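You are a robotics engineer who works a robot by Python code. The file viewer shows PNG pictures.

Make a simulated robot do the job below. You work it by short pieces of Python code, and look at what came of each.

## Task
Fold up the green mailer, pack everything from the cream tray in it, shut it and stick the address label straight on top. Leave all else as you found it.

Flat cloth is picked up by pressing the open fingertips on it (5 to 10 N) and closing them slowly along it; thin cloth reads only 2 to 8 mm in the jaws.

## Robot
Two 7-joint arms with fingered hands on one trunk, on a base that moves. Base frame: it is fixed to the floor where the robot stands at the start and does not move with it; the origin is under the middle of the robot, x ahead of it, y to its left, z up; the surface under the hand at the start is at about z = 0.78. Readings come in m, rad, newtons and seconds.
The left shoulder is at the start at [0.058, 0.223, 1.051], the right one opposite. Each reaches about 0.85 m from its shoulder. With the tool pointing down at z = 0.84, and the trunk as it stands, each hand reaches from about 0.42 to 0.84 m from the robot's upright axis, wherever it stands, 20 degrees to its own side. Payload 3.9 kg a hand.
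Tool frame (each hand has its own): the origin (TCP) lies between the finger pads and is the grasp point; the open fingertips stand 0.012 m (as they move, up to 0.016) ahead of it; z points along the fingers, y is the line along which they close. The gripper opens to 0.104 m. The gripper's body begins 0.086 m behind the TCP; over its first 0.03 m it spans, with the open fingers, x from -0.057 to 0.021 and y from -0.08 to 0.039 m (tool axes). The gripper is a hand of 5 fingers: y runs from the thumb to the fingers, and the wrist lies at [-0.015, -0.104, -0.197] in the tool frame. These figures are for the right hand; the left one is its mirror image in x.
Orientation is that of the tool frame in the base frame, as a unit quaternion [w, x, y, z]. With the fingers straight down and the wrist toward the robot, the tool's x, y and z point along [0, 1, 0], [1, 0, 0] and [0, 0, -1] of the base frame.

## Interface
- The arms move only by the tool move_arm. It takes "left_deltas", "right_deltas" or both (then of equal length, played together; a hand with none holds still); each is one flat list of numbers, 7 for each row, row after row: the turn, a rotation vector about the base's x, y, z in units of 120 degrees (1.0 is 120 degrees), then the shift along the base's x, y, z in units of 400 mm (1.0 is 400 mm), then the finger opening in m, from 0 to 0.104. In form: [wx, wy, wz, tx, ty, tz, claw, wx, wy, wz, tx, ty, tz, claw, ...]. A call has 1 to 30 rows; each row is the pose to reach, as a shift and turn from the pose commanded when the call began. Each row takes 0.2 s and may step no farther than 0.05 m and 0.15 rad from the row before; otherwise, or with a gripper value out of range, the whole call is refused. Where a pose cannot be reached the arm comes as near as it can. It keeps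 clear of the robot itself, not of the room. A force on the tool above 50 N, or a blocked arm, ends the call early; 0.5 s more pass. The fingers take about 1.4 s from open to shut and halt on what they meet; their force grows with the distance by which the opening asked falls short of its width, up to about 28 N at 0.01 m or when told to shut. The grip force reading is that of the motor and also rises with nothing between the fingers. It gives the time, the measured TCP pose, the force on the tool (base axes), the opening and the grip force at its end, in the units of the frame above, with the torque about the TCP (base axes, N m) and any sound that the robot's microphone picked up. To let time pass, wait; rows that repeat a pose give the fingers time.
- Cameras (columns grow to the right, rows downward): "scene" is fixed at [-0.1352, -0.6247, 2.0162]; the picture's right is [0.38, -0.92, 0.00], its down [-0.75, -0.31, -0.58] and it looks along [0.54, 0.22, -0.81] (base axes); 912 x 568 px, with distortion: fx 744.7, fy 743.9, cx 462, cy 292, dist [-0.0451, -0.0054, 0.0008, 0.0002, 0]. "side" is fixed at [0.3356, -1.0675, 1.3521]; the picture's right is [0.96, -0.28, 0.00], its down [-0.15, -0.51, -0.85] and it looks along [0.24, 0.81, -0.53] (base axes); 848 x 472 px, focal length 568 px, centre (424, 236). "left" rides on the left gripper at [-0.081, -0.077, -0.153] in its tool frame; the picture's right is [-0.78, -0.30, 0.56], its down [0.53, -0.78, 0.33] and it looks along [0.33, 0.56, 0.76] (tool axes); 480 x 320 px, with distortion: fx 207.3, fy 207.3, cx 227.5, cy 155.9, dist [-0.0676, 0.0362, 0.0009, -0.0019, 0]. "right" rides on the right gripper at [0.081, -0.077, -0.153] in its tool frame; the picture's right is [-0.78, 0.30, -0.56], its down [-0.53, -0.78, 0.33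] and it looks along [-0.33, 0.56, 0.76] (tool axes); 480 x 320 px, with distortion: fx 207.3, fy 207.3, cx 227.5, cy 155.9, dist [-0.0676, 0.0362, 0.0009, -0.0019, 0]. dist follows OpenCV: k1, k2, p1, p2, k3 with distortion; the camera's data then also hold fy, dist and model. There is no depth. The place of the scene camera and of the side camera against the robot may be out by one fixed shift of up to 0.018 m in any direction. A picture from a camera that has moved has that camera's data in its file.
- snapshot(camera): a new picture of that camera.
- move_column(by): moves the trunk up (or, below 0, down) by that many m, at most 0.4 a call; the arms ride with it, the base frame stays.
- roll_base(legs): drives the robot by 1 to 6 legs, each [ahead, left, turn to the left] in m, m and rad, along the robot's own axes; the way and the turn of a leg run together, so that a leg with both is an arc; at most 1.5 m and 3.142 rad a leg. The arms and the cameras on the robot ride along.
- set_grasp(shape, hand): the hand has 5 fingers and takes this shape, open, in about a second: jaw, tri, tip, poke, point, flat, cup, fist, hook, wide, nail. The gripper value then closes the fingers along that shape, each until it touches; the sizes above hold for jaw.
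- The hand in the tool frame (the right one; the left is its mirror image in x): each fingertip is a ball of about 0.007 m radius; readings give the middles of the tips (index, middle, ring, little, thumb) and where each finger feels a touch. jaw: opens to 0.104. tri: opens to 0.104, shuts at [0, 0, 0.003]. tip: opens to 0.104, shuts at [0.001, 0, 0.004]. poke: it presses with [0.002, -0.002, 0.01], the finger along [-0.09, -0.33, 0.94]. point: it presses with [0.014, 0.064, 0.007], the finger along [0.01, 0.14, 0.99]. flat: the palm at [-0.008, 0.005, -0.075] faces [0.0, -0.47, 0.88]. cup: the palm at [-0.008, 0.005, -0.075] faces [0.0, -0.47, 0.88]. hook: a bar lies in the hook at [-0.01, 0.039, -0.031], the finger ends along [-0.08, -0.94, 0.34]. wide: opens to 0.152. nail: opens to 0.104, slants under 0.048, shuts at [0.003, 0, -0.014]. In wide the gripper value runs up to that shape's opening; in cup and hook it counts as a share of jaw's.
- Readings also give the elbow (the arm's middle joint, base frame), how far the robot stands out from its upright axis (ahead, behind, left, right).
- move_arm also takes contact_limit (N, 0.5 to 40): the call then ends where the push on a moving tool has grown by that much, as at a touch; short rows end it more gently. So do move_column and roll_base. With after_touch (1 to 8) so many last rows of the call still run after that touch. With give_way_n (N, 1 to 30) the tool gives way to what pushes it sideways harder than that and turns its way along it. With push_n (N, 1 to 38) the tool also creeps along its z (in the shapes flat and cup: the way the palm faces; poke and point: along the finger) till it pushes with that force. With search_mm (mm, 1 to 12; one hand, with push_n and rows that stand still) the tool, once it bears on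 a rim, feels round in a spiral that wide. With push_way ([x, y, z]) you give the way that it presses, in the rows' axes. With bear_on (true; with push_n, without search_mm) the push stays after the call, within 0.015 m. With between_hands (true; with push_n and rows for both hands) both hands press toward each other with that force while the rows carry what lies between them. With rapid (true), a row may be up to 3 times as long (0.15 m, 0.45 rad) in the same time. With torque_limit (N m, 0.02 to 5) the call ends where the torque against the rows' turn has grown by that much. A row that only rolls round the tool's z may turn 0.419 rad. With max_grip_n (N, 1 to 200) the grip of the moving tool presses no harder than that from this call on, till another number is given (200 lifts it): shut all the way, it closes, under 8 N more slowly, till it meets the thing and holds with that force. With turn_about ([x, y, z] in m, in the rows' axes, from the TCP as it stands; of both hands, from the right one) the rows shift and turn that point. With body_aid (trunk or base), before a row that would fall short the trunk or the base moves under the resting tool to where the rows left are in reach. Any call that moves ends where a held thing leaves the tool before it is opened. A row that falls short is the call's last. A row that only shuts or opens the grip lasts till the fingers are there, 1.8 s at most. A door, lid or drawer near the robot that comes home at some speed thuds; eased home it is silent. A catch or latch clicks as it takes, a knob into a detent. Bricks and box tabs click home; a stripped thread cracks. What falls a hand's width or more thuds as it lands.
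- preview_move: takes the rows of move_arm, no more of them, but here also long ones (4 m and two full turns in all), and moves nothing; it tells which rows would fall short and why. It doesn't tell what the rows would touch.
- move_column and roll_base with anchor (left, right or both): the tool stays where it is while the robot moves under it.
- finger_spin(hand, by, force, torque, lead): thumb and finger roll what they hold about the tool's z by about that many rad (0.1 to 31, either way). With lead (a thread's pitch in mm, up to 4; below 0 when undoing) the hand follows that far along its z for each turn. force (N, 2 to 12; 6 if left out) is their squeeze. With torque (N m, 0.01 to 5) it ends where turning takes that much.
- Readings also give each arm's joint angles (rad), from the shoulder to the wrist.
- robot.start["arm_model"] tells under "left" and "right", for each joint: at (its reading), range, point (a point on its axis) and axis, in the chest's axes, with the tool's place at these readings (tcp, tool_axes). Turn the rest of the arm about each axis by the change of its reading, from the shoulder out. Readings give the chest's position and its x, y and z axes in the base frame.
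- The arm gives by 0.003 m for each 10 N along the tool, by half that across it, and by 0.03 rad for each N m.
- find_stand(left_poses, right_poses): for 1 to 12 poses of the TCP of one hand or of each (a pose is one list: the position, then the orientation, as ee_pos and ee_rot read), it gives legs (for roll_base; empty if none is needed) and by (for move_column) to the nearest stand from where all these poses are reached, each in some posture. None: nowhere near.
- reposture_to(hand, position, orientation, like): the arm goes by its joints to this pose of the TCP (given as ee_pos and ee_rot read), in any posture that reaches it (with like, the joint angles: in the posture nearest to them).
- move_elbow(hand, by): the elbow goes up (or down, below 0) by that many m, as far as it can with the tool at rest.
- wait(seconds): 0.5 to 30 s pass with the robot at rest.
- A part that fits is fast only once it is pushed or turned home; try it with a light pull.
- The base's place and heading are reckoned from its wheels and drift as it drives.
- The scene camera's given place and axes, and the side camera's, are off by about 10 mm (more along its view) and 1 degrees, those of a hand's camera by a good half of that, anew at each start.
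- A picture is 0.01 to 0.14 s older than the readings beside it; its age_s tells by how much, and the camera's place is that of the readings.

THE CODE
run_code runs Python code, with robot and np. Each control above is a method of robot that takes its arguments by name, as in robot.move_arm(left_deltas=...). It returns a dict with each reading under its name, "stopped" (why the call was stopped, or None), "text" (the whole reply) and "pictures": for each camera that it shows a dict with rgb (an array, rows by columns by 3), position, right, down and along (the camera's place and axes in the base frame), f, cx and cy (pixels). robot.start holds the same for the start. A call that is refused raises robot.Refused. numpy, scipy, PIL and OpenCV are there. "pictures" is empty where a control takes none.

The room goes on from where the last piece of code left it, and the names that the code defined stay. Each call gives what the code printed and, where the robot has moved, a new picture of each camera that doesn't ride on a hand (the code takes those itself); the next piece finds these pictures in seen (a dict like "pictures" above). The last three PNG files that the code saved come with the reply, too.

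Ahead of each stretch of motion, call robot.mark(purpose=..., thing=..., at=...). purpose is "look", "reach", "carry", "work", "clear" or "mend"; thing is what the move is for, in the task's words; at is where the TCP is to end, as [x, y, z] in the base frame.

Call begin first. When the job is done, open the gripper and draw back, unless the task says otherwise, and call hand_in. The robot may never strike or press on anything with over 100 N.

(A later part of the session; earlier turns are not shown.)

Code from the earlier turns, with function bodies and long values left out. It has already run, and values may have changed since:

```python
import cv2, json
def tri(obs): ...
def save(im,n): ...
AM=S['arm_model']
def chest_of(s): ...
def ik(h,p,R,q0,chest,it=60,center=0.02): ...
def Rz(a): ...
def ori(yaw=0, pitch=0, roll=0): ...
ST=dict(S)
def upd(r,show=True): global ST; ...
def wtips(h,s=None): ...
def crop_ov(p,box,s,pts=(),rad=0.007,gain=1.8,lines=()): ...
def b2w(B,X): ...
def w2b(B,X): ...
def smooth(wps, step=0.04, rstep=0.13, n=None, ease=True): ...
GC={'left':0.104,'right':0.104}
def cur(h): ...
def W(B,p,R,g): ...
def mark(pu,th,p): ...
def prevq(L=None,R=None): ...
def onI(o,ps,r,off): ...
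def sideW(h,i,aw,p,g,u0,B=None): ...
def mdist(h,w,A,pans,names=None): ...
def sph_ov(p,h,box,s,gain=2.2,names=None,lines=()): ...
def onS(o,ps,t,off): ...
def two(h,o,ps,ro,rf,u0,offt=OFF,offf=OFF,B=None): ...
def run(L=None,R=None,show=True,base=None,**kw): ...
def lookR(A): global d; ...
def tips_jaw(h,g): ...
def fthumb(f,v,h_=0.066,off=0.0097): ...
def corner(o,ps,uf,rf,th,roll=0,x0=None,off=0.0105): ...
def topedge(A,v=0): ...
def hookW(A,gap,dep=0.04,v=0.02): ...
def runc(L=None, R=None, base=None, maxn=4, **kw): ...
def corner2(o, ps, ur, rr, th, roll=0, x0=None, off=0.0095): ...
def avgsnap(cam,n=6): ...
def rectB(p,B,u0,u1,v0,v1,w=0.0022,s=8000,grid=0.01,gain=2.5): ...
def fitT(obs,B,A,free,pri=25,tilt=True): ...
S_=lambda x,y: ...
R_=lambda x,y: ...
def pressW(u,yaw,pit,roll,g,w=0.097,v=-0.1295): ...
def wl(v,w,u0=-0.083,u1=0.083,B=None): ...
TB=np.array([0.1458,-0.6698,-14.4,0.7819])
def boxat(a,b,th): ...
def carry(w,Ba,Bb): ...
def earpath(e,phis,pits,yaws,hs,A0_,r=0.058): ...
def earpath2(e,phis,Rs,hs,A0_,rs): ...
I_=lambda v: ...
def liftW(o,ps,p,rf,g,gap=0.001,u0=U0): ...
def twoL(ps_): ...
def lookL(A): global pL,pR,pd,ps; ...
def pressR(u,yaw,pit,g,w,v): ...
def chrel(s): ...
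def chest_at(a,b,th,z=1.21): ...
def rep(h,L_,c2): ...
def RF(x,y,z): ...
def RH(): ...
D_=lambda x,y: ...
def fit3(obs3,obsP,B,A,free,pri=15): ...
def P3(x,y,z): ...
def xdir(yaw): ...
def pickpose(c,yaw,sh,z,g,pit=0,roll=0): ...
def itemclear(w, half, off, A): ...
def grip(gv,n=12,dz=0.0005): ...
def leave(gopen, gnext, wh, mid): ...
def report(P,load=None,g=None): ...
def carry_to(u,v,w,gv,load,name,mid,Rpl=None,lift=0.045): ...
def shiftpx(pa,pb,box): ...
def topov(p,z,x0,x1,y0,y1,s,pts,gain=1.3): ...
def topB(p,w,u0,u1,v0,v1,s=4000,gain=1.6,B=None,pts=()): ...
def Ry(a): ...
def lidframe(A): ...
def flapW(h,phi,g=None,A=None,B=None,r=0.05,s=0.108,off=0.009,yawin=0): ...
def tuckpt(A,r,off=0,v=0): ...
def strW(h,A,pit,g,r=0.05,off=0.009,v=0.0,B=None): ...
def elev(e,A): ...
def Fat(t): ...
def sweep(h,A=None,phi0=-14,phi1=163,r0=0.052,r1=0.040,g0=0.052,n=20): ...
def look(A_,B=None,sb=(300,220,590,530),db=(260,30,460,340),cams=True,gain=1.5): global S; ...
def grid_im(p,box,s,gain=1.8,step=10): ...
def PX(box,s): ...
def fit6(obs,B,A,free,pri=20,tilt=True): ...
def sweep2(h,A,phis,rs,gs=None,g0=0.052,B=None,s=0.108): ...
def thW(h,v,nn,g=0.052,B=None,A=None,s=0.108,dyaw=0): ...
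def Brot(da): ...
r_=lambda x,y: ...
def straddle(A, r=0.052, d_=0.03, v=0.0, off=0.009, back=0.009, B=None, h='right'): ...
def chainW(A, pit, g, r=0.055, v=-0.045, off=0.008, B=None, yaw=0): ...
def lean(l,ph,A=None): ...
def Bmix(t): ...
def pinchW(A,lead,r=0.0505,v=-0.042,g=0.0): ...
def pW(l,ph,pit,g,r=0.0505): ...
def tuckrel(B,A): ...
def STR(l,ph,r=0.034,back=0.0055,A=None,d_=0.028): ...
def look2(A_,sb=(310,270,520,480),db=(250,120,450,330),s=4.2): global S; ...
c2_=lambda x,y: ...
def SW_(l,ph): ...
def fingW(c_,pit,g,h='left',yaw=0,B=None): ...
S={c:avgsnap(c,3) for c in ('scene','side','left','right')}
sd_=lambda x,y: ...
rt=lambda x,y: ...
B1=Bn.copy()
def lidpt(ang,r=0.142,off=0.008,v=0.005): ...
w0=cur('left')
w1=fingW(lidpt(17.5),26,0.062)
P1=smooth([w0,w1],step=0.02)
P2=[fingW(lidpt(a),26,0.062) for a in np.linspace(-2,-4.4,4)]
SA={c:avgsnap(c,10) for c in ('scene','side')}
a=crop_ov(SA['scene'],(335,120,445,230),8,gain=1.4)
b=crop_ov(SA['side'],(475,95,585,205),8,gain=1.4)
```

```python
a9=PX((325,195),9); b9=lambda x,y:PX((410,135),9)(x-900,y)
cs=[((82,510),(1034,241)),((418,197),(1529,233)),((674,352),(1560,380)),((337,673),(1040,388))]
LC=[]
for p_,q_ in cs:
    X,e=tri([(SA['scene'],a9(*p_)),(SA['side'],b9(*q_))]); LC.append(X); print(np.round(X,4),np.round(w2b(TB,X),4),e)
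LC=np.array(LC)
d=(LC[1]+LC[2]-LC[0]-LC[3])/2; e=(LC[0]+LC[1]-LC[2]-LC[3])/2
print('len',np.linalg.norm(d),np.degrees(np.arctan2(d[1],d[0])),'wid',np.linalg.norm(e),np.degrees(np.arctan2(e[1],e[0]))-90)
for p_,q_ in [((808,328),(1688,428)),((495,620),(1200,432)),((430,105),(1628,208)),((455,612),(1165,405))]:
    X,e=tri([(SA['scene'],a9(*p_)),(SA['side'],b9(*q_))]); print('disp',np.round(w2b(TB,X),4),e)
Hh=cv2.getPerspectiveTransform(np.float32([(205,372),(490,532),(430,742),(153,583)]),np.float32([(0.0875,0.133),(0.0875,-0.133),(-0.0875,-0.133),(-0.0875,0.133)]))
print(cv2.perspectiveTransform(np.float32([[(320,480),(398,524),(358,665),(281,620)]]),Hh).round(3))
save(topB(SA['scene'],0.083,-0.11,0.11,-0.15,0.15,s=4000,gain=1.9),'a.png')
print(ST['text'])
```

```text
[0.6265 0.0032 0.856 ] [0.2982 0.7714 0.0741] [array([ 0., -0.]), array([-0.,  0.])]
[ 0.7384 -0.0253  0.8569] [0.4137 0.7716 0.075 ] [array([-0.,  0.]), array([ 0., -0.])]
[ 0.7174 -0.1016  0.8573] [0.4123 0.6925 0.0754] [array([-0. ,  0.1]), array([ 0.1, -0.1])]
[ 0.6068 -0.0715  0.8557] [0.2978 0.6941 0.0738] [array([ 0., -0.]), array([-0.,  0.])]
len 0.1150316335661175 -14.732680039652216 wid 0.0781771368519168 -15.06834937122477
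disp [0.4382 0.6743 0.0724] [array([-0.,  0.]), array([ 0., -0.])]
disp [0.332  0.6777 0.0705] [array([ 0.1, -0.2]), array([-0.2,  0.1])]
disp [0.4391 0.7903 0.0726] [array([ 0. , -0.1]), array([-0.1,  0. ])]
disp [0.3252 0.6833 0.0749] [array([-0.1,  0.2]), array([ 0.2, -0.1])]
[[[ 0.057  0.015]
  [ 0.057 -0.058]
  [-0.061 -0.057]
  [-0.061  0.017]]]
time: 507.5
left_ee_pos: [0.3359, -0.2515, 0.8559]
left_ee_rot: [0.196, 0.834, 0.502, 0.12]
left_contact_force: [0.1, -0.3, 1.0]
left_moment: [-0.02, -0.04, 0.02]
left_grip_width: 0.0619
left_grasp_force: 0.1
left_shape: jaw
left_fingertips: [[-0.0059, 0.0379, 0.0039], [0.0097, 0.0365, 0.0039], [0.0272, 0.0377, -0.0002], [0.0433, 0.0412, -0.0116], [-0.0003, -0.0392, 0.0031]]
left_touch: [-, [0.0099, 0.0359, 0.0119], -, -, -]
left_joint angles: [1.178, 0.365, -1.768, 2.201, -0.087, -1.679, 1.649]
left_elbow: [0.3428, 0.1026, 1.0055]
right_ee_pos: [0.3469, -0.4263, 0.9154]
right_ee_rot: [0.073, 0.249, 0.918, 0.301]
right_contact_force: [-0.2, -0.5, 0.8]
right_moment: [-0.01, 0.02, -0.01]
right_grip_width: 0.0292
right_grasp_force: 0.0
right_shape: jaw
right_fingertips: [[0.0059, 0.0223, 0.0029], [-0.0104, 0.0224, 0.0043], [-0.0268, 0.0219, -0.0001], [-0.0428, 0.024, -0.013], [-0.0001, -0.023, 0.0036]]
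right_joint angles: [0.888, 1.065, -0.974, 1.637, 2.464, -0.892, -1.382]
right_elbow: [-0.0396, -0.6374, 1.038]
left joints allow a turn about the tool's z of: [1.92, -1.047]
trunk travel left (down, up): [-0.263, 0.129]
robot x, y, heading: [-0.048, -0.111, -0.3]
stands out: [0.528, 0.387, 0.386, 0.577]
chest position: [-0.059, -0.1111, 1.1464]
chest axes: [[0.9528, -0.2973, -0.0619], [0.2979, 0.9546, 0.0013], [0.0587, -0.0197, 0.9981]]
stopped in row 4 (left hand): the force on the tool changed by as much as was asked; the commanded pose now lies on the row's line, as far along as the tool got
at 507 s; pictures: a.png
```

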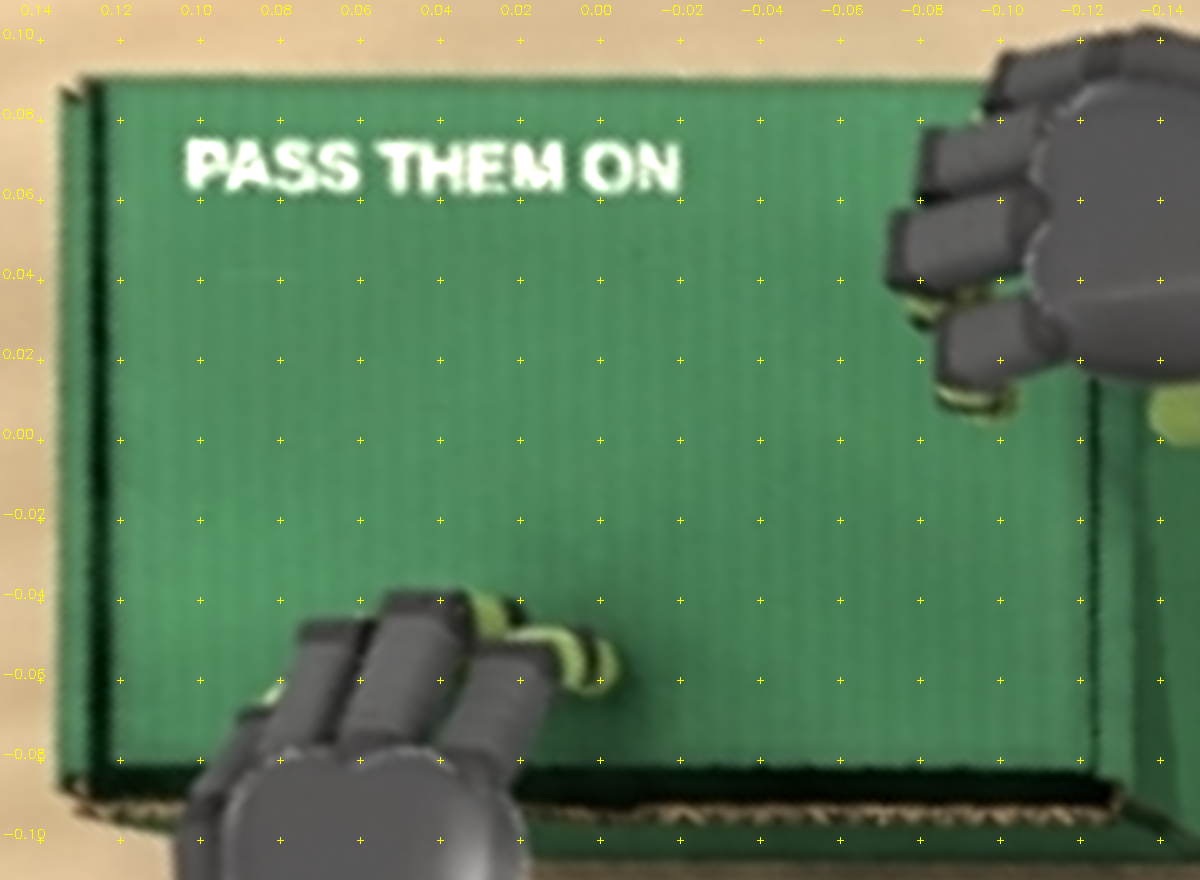

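```python
print(np.round(AM['left']['range'],2).tolist())
LB=np.array([*LC.mean(0)[:2],-14.85,0.856])   # label frame
def pinchW(B,c_,pit,g,yaw=0,roll=0):
    R=ori(yaw,pit,roll); return W(B,np.array(c_,float)-R@np.array([0.001,-0.001,0.003]),R,g)
ch=chest_of(ST); qL=np.array(ST['left_joint angles'])
def shifted(ch,d,dh=0):
    c0=np.array([*ST['robot x, y, heading'][:2],0]); Rh=Rz(np.degrees(ST['robot x, y, heading'][2]))
    return c0+Rh@np.array([d[0],d[1],0])+Rz(dh)@(ch[0]-c0)+[0,0,d[2]],Rz(dh)@ch[1]
for d in [(0,0,0),(0,0,-0.08),(-0.08,0,0),(-0.08,-0.05,0),(-0.1,-0.1,0),(-0.1,-0.1,-0.08)]:
    print(d); c2=shifted(ch,d)
    for nm,w in [('pick60',pinchW(LB,(-0.046,0,0),60,0.03)),('place60',pinchW(B1,(-0.046,-0.018,0.10),60,0)),('place50',pinchW(B1,(-0.046,-0.018,0.12),50,0))]:
        q,e,er,mg,el=ik('left',w[0],w[1],qL,c2,it=100); print('  ',nm,np.round(q,2),round(e,3),round(er,2),round(mg,2),np.round(el,2))
w=pinchW(LB,(-0.046,0,0),60,0.03); w2=pinchW(B1,(-0.046,-0.018,0.10),60,0)
up=lambda w,dz,g=None:(w[0]+[0,0,dz],w[1],w[2] if g is None else g)
print(prevq(L=smooth([cur('left'),up(cur('left'),0.06),up(pinchW(LB,(-0.11,0,0),60,0.03),0.03),w,up(w,0.08),up(w2,0.08),w2],step=0.045)))
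```

```text
[[-1.15, 2.97], [-0.4, 2.57], [-2.57, 2.57], [0.03, 2.51], [-2.86, 2.86], [-2.01, 2.01], [-3.0, 3.0]]
(0, 0, 0)
   pick60 [ 0.51  0.76 -0.85  1.61 -1.11 -0.72  1.96] 0.0 0.0 0.9 [0.22 0.26 0.93]
   place60 [ 0.34  0.25 -1.15  1.94 -1.2  -1.03  1.35] 0.0 0.0 0.57 [0.15 0.12 0.84]
   place50 [ 0.39  0.2  -1.1   2.07 -0.87 -1.15  1.06] 0.0 0.0 0.45 [0.17 0.11 0.84]
(0, 0, -0.08)
   pick60 [ 0.66  0.89 -0.92  1.8  -0.79 -0.79  1.75] 0.0 0.0 0.71 [0.25 0.29 0.89]
   place60 [ 0.42  0.2  -1.1   2.12 -0.99 -1.12  1.07] 0.0 0.0 0.39 [0.18 0.1  0.76]
   place50 [ 0.5   0.11 -1.03  2.2  -0.71 -1.31  0.83] 0.0 0.0 0.31 [0.19 0.07 0.77]
(-0.08, 0, 0)
   pick60 [ 0.66  0.57 -0.78  1.27 -1.25 -0.53  2.05] 0.0 0.0 0.96 [0.18 0.22 0.92]
   place60 [ 0.54  0.24 -1.14  1.75 -1.07 -0.98  1.46] 0.0 0.0 0.64 [0.14 0.12 0.86]
   place50 [ 0.64  0.24 -1.13  1.86 -0.71 -1.11  1.21] 0.0 0.0 0.64 [0.16 0.12 0.88]
(-0.08, -0.05, 0)
   pick60 [ 0.65  0.64 -0.74  1.23 -1.37 -0.45  2.22] 0.0 0.0 0.78 [0.16 0.19 0.93]
   place60 [ 0.52  0.37 -1.1   1.84 -1.05 -0.94  1.49] 0.0 0.0 0.67 [0.12 0.12 0.87]
   place50 [ 0.63  0.39 -1.1   1.96 -0.66 -1.07  1.24] 0.0 0.0 0.55 [0.15 0.12 0.89]
(-0.1, -0.1, 0)
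   pick60 [ 0.81  0.71 -0.96  1.04 -1.51 -0.48  2.58] 0.0 0.0 0.43 [0.16 0.16 0.96]
   place60 [ 0.54  0.5  -1.07  1.85 -1.01 -0.87  1.58] 0.0 0.0 0.66 [0.1  0.12 0.89]
   place50 [ 0.68  0.54 -1.1   1.97 -0.59 -1.    1.33] 0.0 0.0 0.54 [0.13 0.12 0.91]
(-0.1, -0.1, -0.08)
   pick60 [ 0.68  0.65 -0.48  1.27 -1.01 -0.21  1.77] 0.0 0.0 1.05 [0.14 0.16 0.86]
   place60 [ 0.69  0.55 -1.07  2.03 -0.74 -0.99  1.37] 0.0 0.0 0.48 [0.14 0.12 0.84]
   place50 [ 0.87  0.57 -1.1   2.1  -0.36 -1.15  1.22] 0.0 0.0 0.41 [0.17 0.12 0.87]
every row is in reach
at 507 s; pictures: scene, side
```

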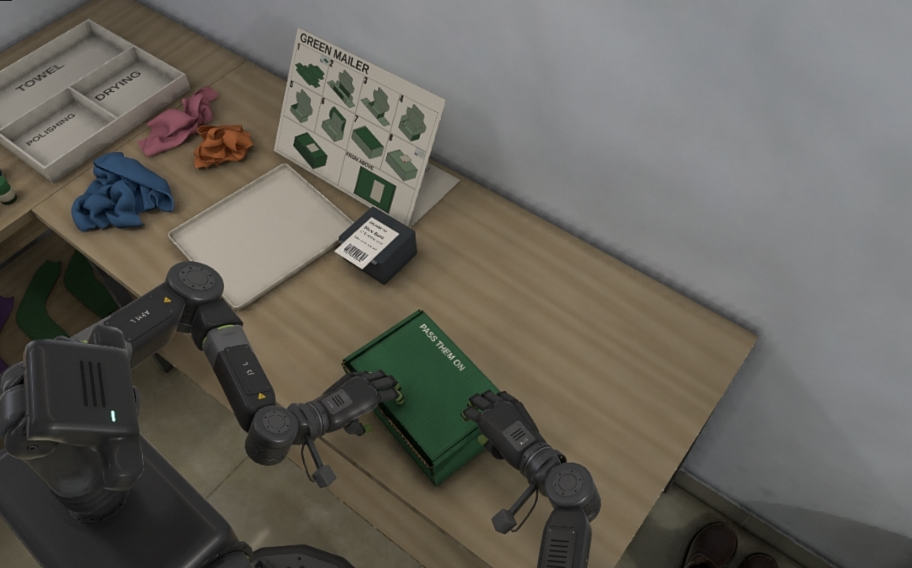

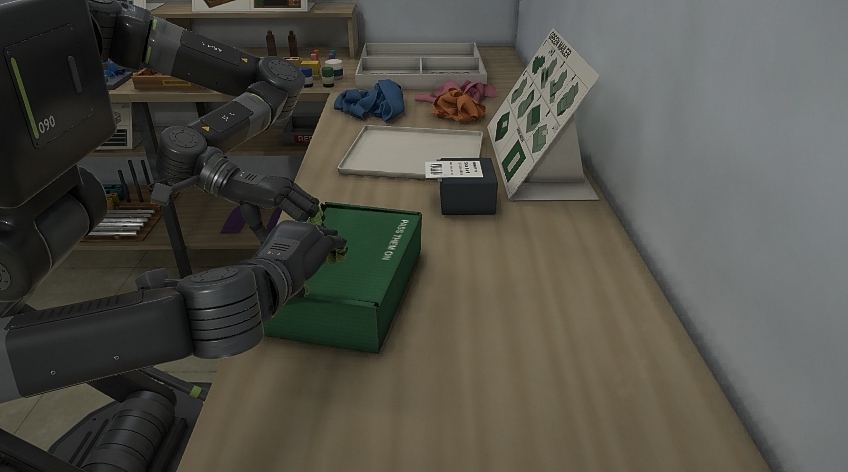

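```python
w1=fingW((-0.062,0.015,0.135),30,0.058)
mark('clear','lid of the green mailer',w1[0])
r=run(L=smooth([cur('left'),w1],step=0.018))
look2(lean(90,92),sb=(340,290,540,500),db=(250,150,460,360))
```

```text
t 509.1 stopped: None
  left [0.3362, -0.2432, 0.9026] F [0.4, -0.8, 0.5] M [0.01, 0.04, -0.01] g 0.0574 0.0 el [0.3499, 0.1078, 1.0229]
  right [0.3469, -0.4263, 0.9153] F [0.0, 1.2, 0.3] M [0.0, -0.03, 0.01] g 0.0292 0.0 el [-0.0396, -0.6374, 1.038]
  | left joints allow a turn about the tool's z of: [1.92, -0.349]
at 509 s; pictures: scene, side, c.png, a.png
```

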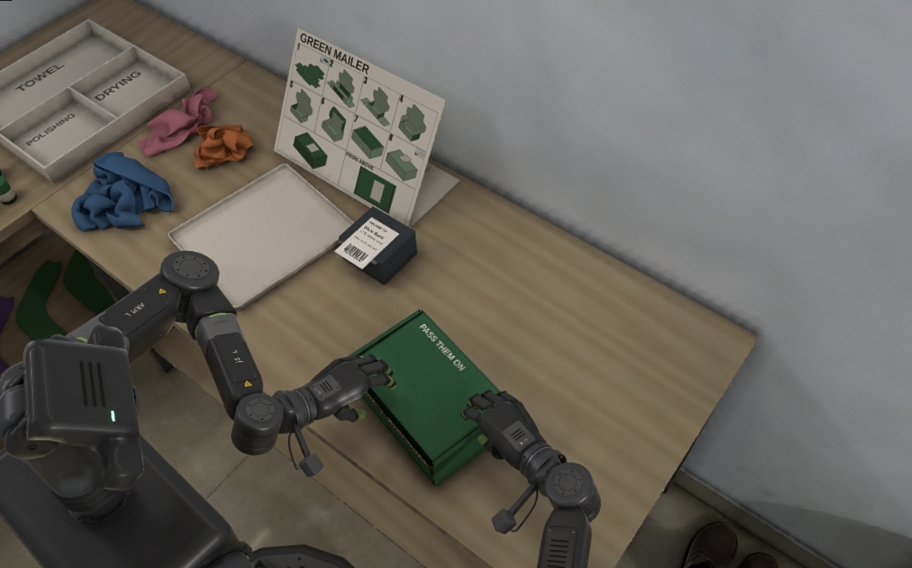

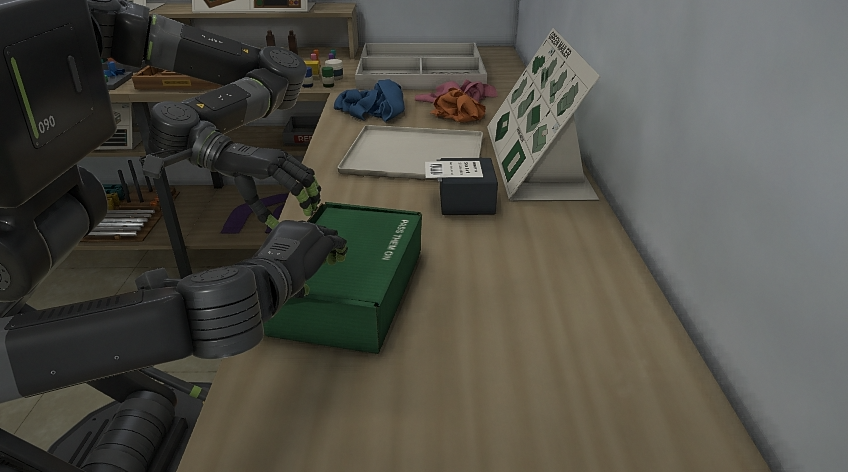

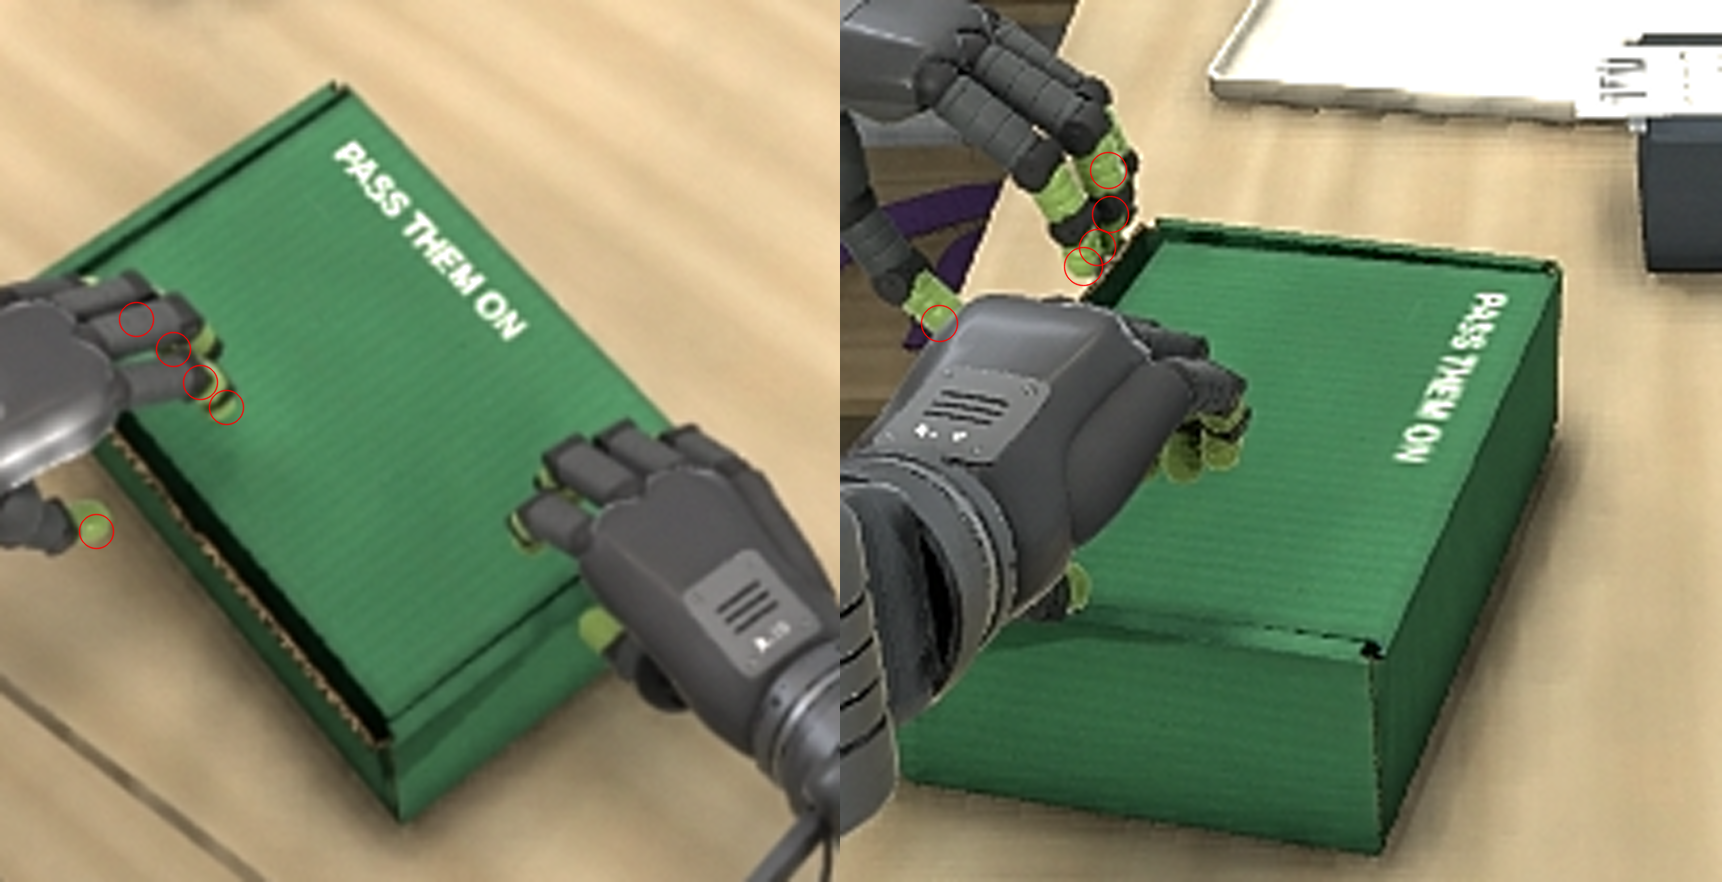

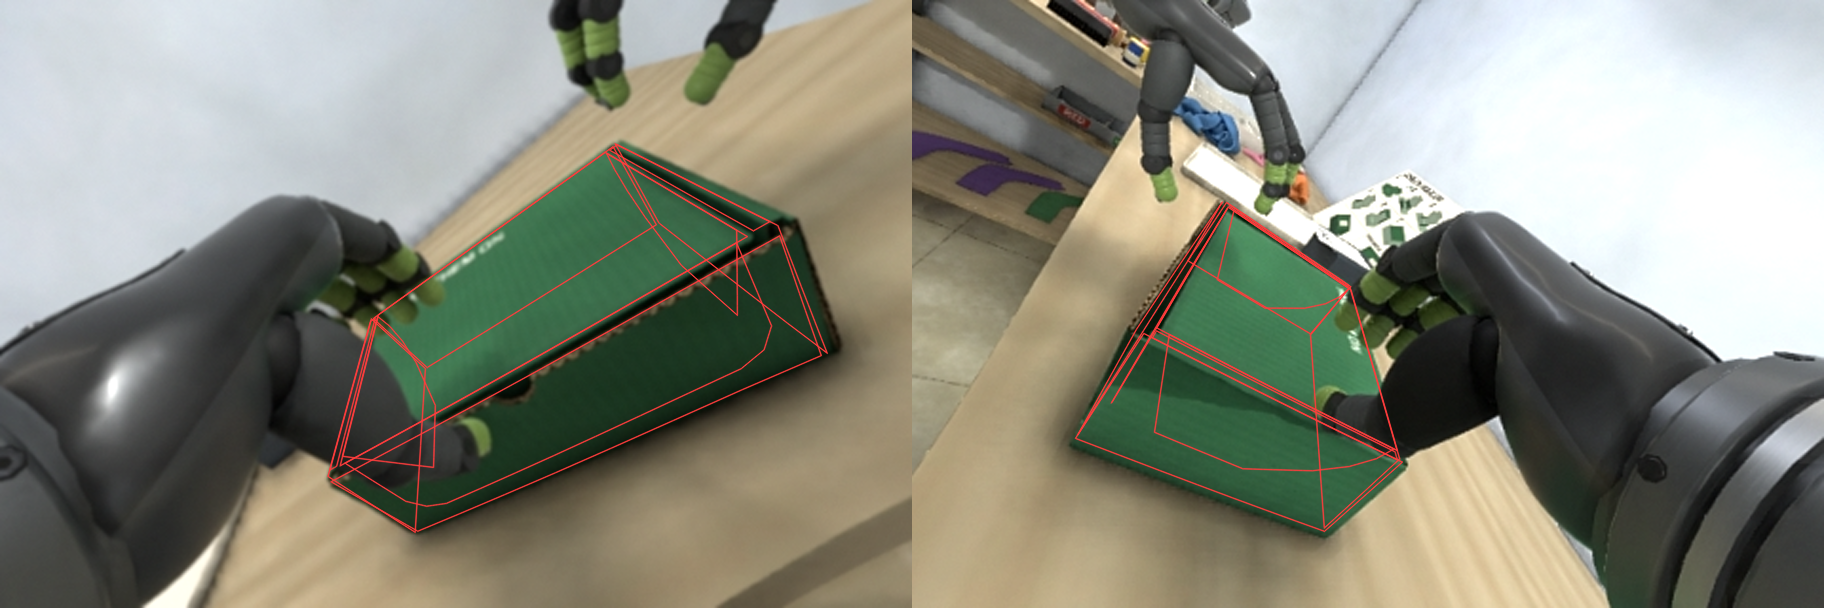

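```python
def pinchW(B,c_,pit,g,yaw=0,roll=0):
    R=ori(yaw,pit,roll); return W(B,np.array(c_,float)-R@np.array([0.001,-0.002,0.003]),R,g)
wpre=pinchW(LB,(-0.088,0,0.002),62,0.03)
mark('reach','address label',wpre[0])
r=upd(robot.set_grasp(shape='tri',hand='left')); GC['left']=ST['left_grip_width']
w0=cur('left'); print(w0[2],ST['left_fingertips'])
wa=pinchW(B1,(-0.07,0.11,0.155),42,0.07,yaw=5); wb=pinchW(LB,(-0.12,-0.012,0.05),57,0.04)
P=smooth([w0,wa,wb,wpre],step=0.035)
print(len(P),prevq(L=P))
for w in P:
    cam=w[0]+w[1]@[-0.081,-0.077,-0.153]; th=w[0]+w[1]@tips_jaw('left',w[2])[4]; wr=w[0]+w[1]@[0.015,-0.104,-0.197]
    print(np.round(w2b(B1,cam),3),np.round(w2b(B1,th),3),np.round(w2b(B1,wr),3))
```

```text
t 510.0 stopped: None
  left [0.3361, -0.2432, 0.9026] F [-0.5, -0.1, 0.1] M [0.04, -0.03, -0.01] g 0.0982 0.0 el [0.3499, 0.1078, 1.0229]
  right [0.3469, -0.4264, 0.9154] F [-0.4, 0.5, 0.7] M [0.06, -0.01, 0.02] g 0.0292 0.1 el [-0.0396, -0.6374, 1.038]
0.0982 [[-0.0073, 0.0571, 0.0032], [0.0088, 0.059, 0.0034], [0.0247, -0.0072, -0.0528], [0.0371, -0.009, -0.0573], [0.0004, -0.0589, 0.0016]]
11 every row is in reach
[-0.236 -0.05   0.222] [-0.135  0.033  0.103] [-0.285  0.045  0.244]
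[-0.232 -0.027  0.226] [-0.123  0.059  0.116] [-0.284  0.067  0.246]
[-0.226 -0.     0.225] [-0.109  0.09   0.126] [-0.282  0.092  0.242]
[-0.218  0.03   0.217] [-0.094  0.124  0.128] [-0.277  0.121  0.23 ]
[-0.208  0.067  0.206] [-0.081  0.166  0.126] [-0.27   0.156  0.217]
[-0.197  0.107  0.193] [-0.067  0.209  0.123] [-0.262  0.194  0.202]
[-0.184  0.142  0.178] [-0.052  0.249  0.117] [-0.252  0.228  0.184]
[-0.169  0.169  0.161] [-0.035  0.28   0.11 ] [-0.239  0.252  0.165]
[-0.152  0.183  0.145] [-0.017  0.298  0.102] [-0.224  0.265  0.146]
[-0.138  0.194  0.115] [0.    0.309 0.082] [-0.21   0.275  0.114]
[-0.126  0.201  0.083] [0.014 0.317 0.058] [-0.198  0.283  0.08 ]
at 510 s; pictures: scene, side
```

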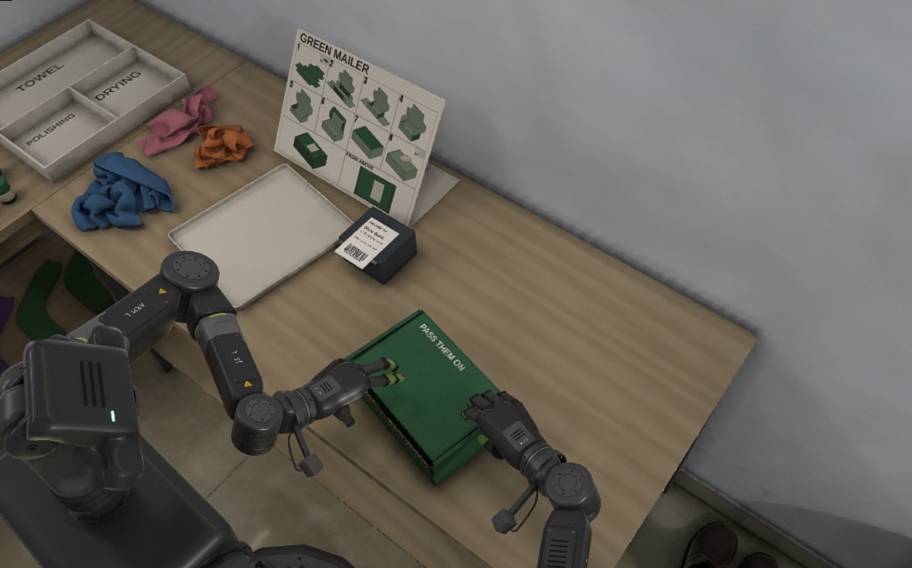

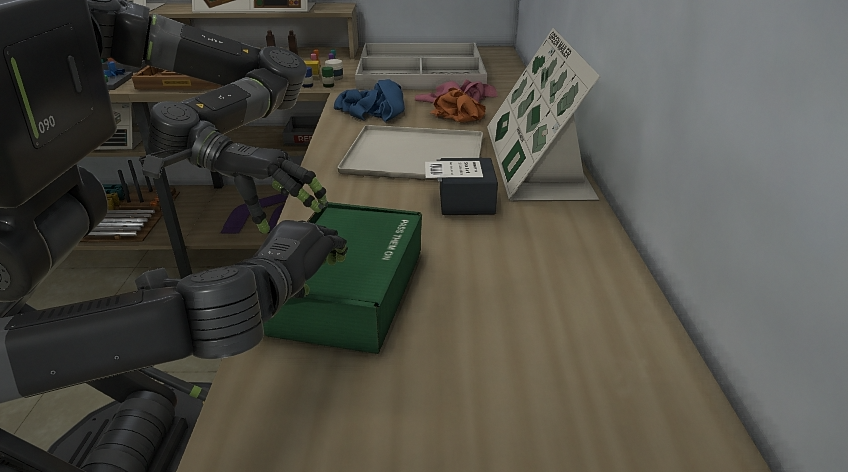

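```python
P=smooth([w0,wa,wb,wpre],step=0.03)
r=run(L=P)
def lablines(LB): return [b2w(LB,np.array([[-.0575,-.039,0],[-.0575,.039,0],[.0575,.039,0],[.0575,-.039,0],[-.0575,-.039,0]]))]
def lookL(sb=(270,170,430,330),db=(330,90,490,250),s=5.5,lines=None,g1=1.3):
    global S
    S={c_:avgsnap(c_,4) for c_ in ('scene','side','left','right')}
    tp=list(wtips('left')[[0,1,4]]); L_=lines or []
    save(np.hstack([crop_ov(S['scene'],sb,s,tp,gain=g1),crop_ov(S['side'],db,s,tp,gain=g1)]),'c.png')
    save(np.hstack([crop_ov(S['left'],(0,0,480,320),1.9,tp,lines=L_,gain=1.3),crop_ov(S['right'],(0,0,480,320),1.9,lines=L_,gain=1.3)]),'a.png')
lookL(lines=lablines(LB))
print(np.round(w2b(LB,wtips('left')),4).tolist(), ST['left_fingertips'])
```

```text
t 513.2 stopped: None
  left [0.5836, -0.024, 0.8597] F [-0.4, 0.0, 0.1] M [0.02, 0.02, 0.05] g 0.0288 0.1 el [0.2947, 0.2803, 1.0448]
  right [0.3477, -0.428, 0.9146] F [-1.1, -0.2, 0.1] M [0.0, 0.0, 0.02] g 0.0292 0.0 el [-0.0396, -0.6374, 1.038]
  | left joints allow a turn about the tool's z of: [1.92, -3.491]
[[-0.0785, -0.008, 0.0201], [-0.0777, 0.0107, 0.0212], [-0.1445, 0.027, 0.0243], [-0.1499, 0.0384, 0.0259], [-0.101, 0.0013, -0.0185]] [[-0.0093, 0.0209, 0.0042], [0.0094, 0.0222, 0.0042], [0.0253, -0.0068, -0.0561], [0.0367, -0.008, -0.0617], [0.0001, -0.0238, 0.0027]]
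at 513 s; pictures: scene, side, c.png, a.png
```

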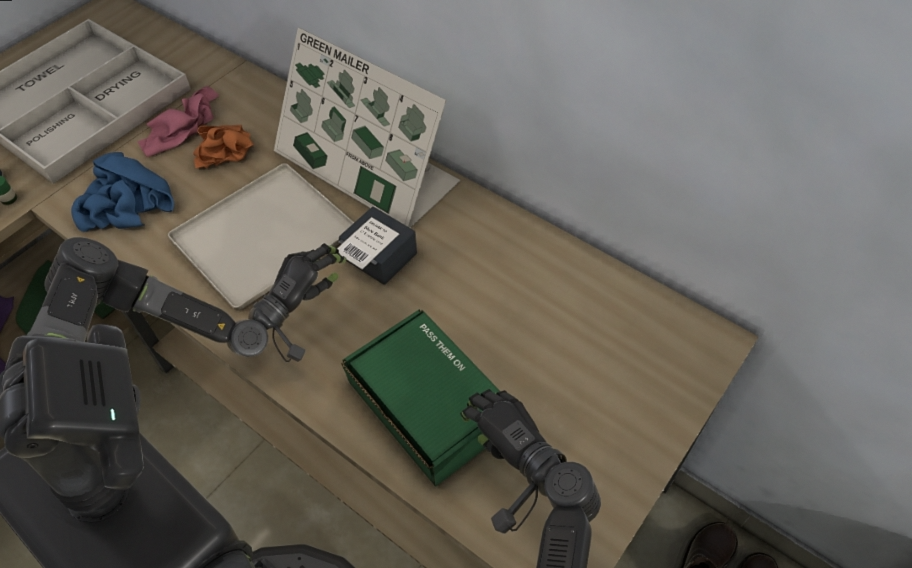

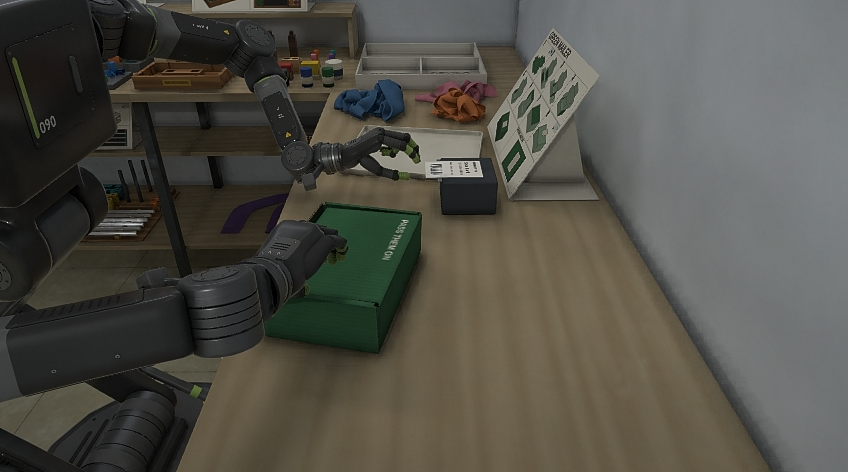

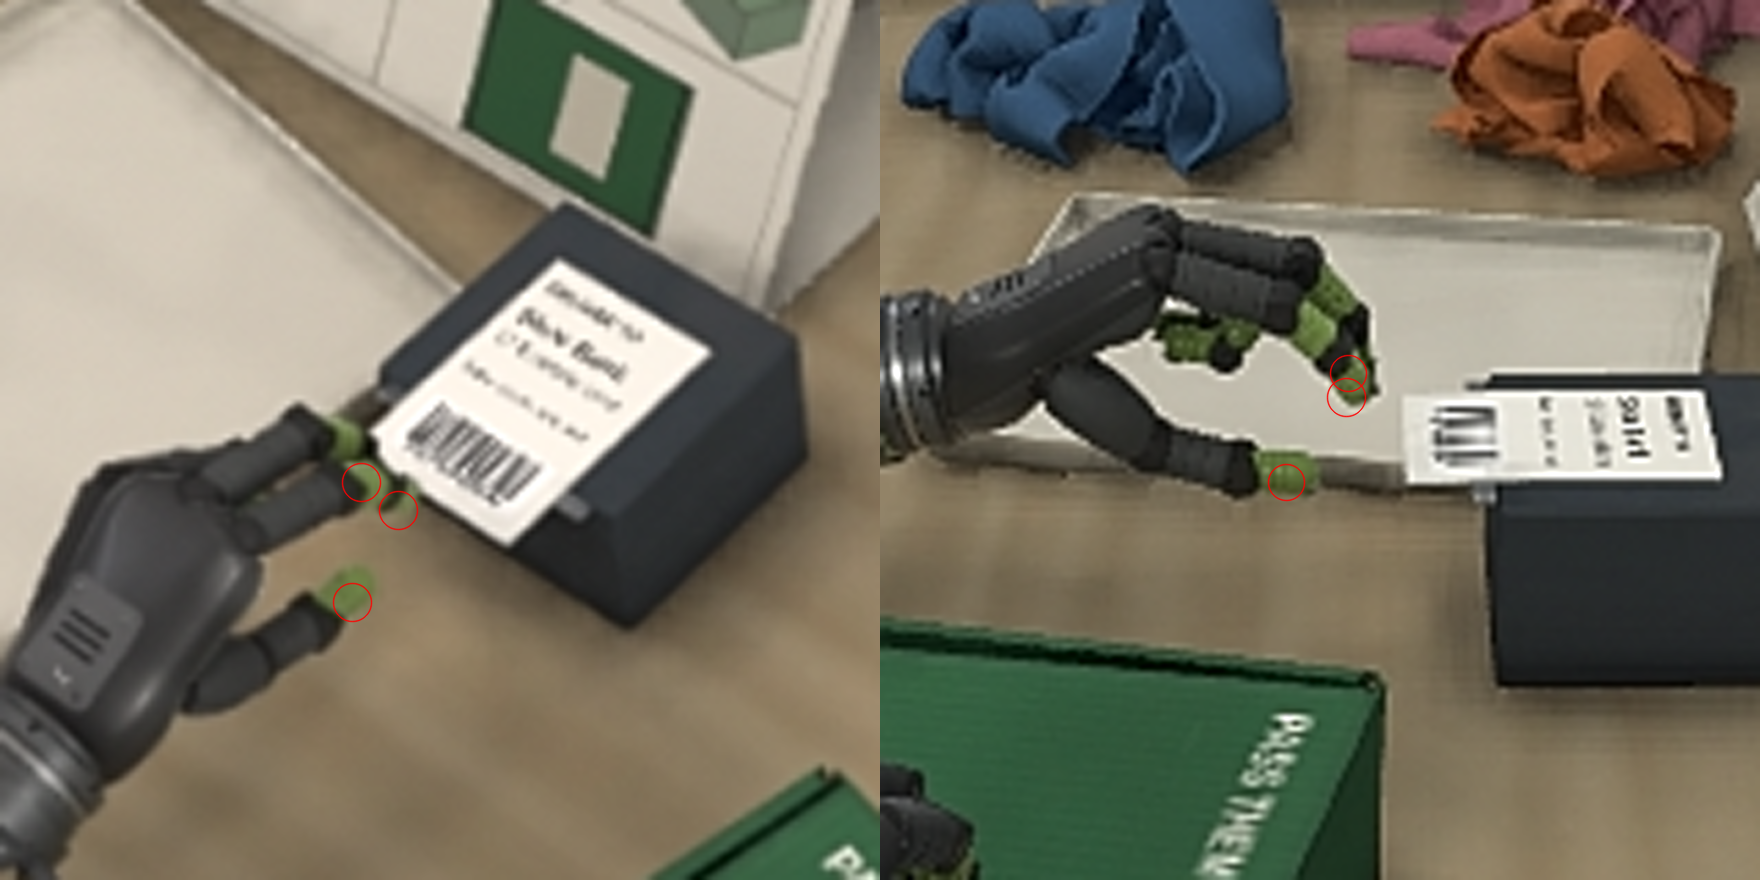

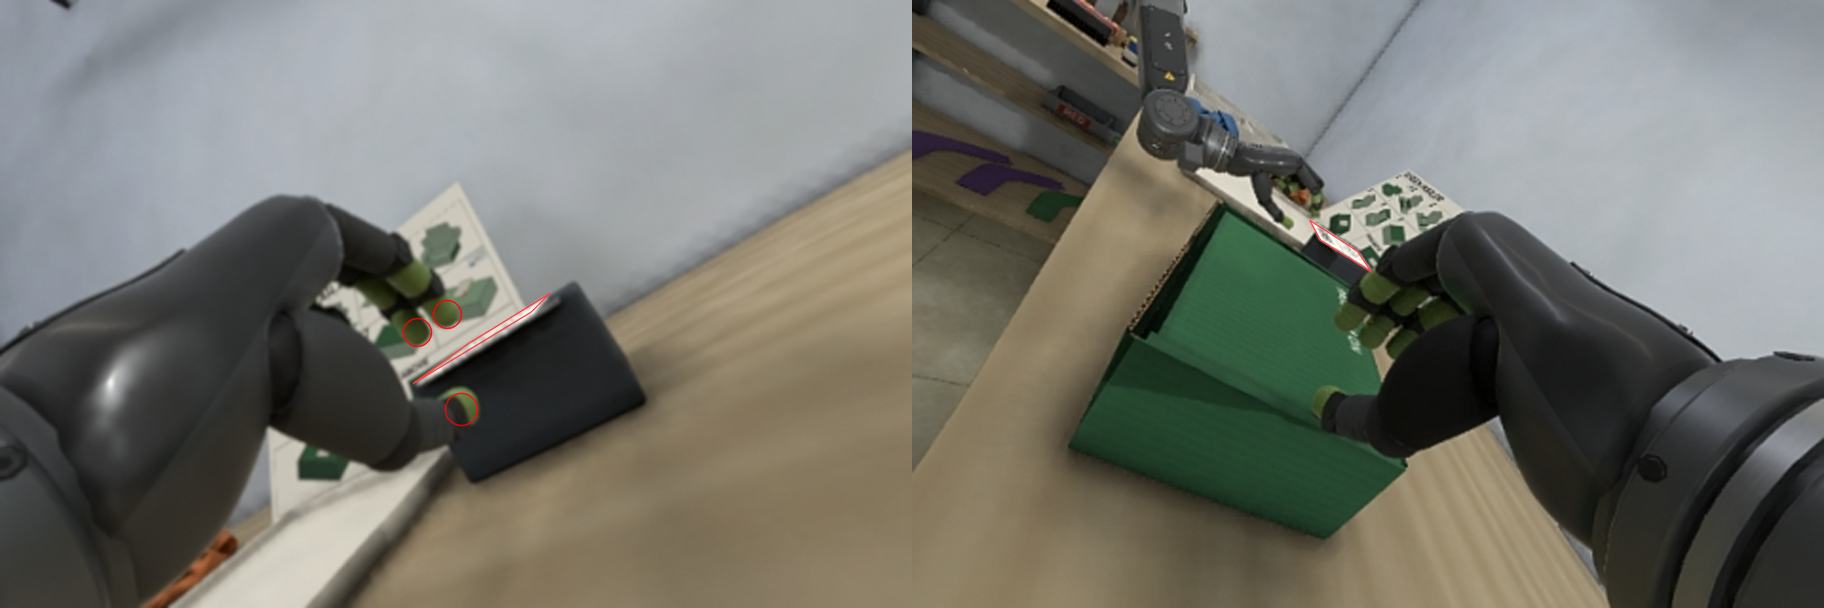

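```python
pl=avgsnap('left',8)
tp=list(wtips('left')[[0,1,4]])
a=crop_ov(pl,(195,130,345,260),7,tp,lines=lablines(LB),gain=1.5); b=crop_ov(pl,(195,130,345,260),7,gain=1.5)
save(np.hstack([a,b]),'a.png')
```

```text
at 513 s; pictures: none, as the robot has not moved
```

View /tmp/a.png

```text
The path /tmp/a.png does not exist. Please provide a valid path.
```

```python
a=crop_ov(pl,(195,130,345,260),6,tp,lines=lablines(LB),gain=1.5); b=crop_ov(pl,(195,130,345,260),6,gain=1.5)
save(np.hstack([a,b]),'c.png')
```

```text
at 513 s; pictures: c.png
```

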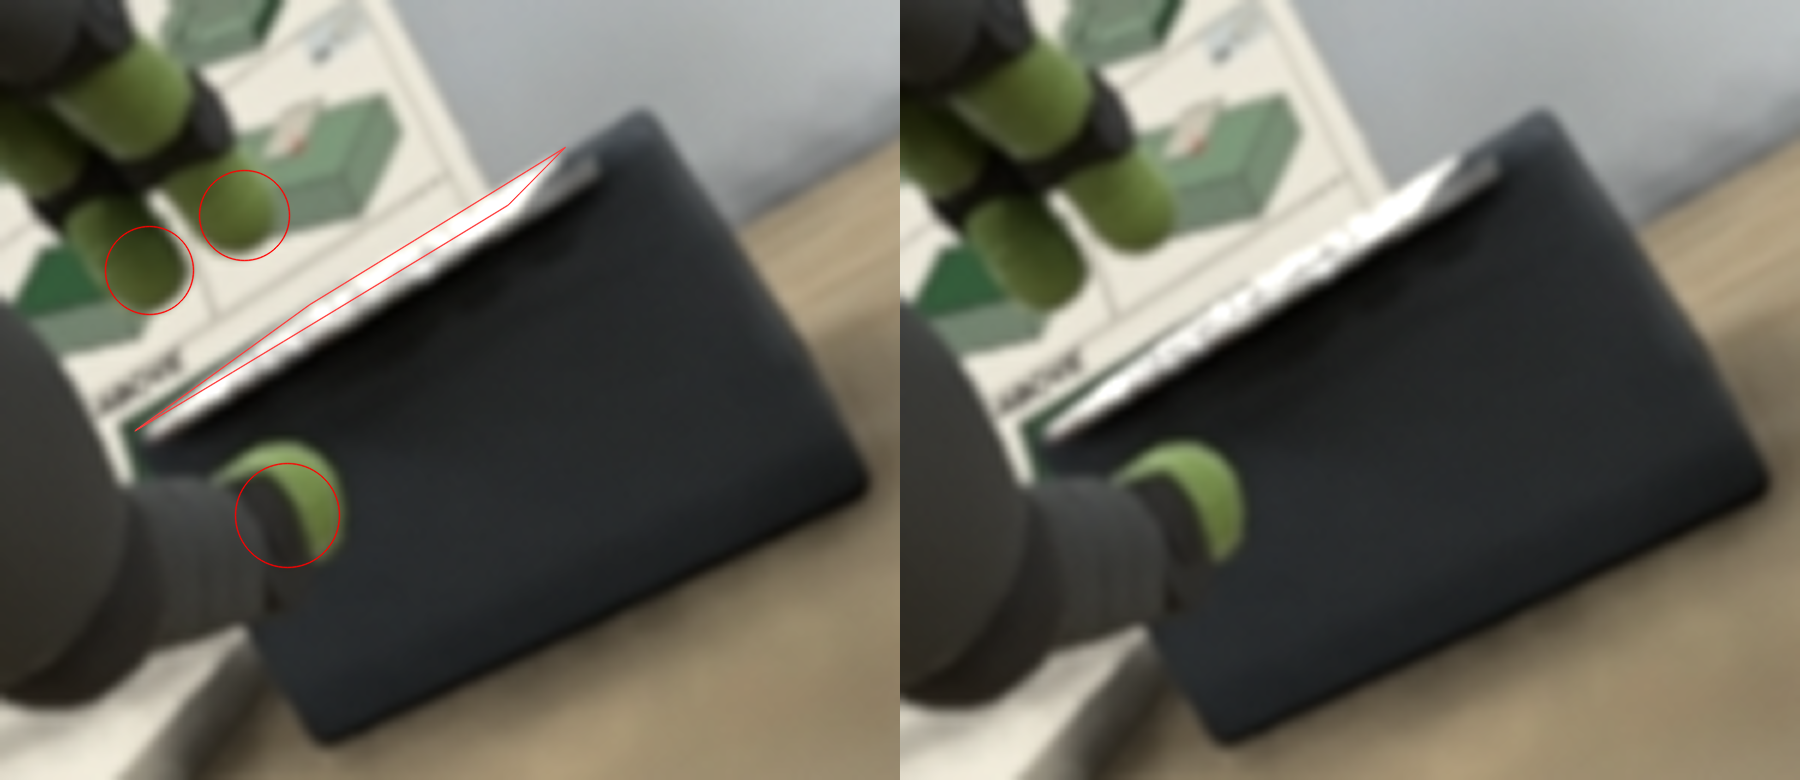

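```python
wg=pinchW(LB,(-0.047,-0.001,-0.002),66,0.022)
P=smooth([cur('left'),wg],step=0.012)
print(len(P),prevq(L=P))
mark('reach','address label',wg[0])
r=run(L=P,contact_limit=3)
lookL(sb=(300,190,420,310),db=(370,110,490,230),s=7.3,lines=lablines(LB))
print(np.round(w2b(LB,wtips('left')),4).tolist(), ST['left_fingertips'])
```

```text
4 every row is in reach
t 515.4 stopped: None
  left [0.6272, -0.0396, 0.8594] F [0.4, 0.2, -0.1] M [0.02, -0.04, -0.04] g 0.0208 0.0 el [0.3055, 0.2492, 1.026]
  right [0.3478, -0.428, 0.9143] F [-0.3, 0.3, 0.1] M [0.01, 0.03, 0.01] g 0.0292 0.1 el [-0.0396, -0.6374, 1.038]
  | left joints allow a turn about the tool's z of: [2.094, -3.665]
[[-0.0354, -0.0105, 0.0186], [-0.0353, 0.0063, 0.0186], [-0.1001, 0.0219, 0.0189], [-0.1062, 0.033, 0.0212], [-0.0514, -0.0029, -0.0161]] [[-0.0078, 0.0182, 0.0034], [0.009, 0.0182, 0.0036], [0.0248, -0.0078, -0.0557], [0.0359, -0.0082, -0.0622], [-0.0003, -0.02, 0.0029]]
at 515 s; pictures: scene, side, c.png, a.png
```

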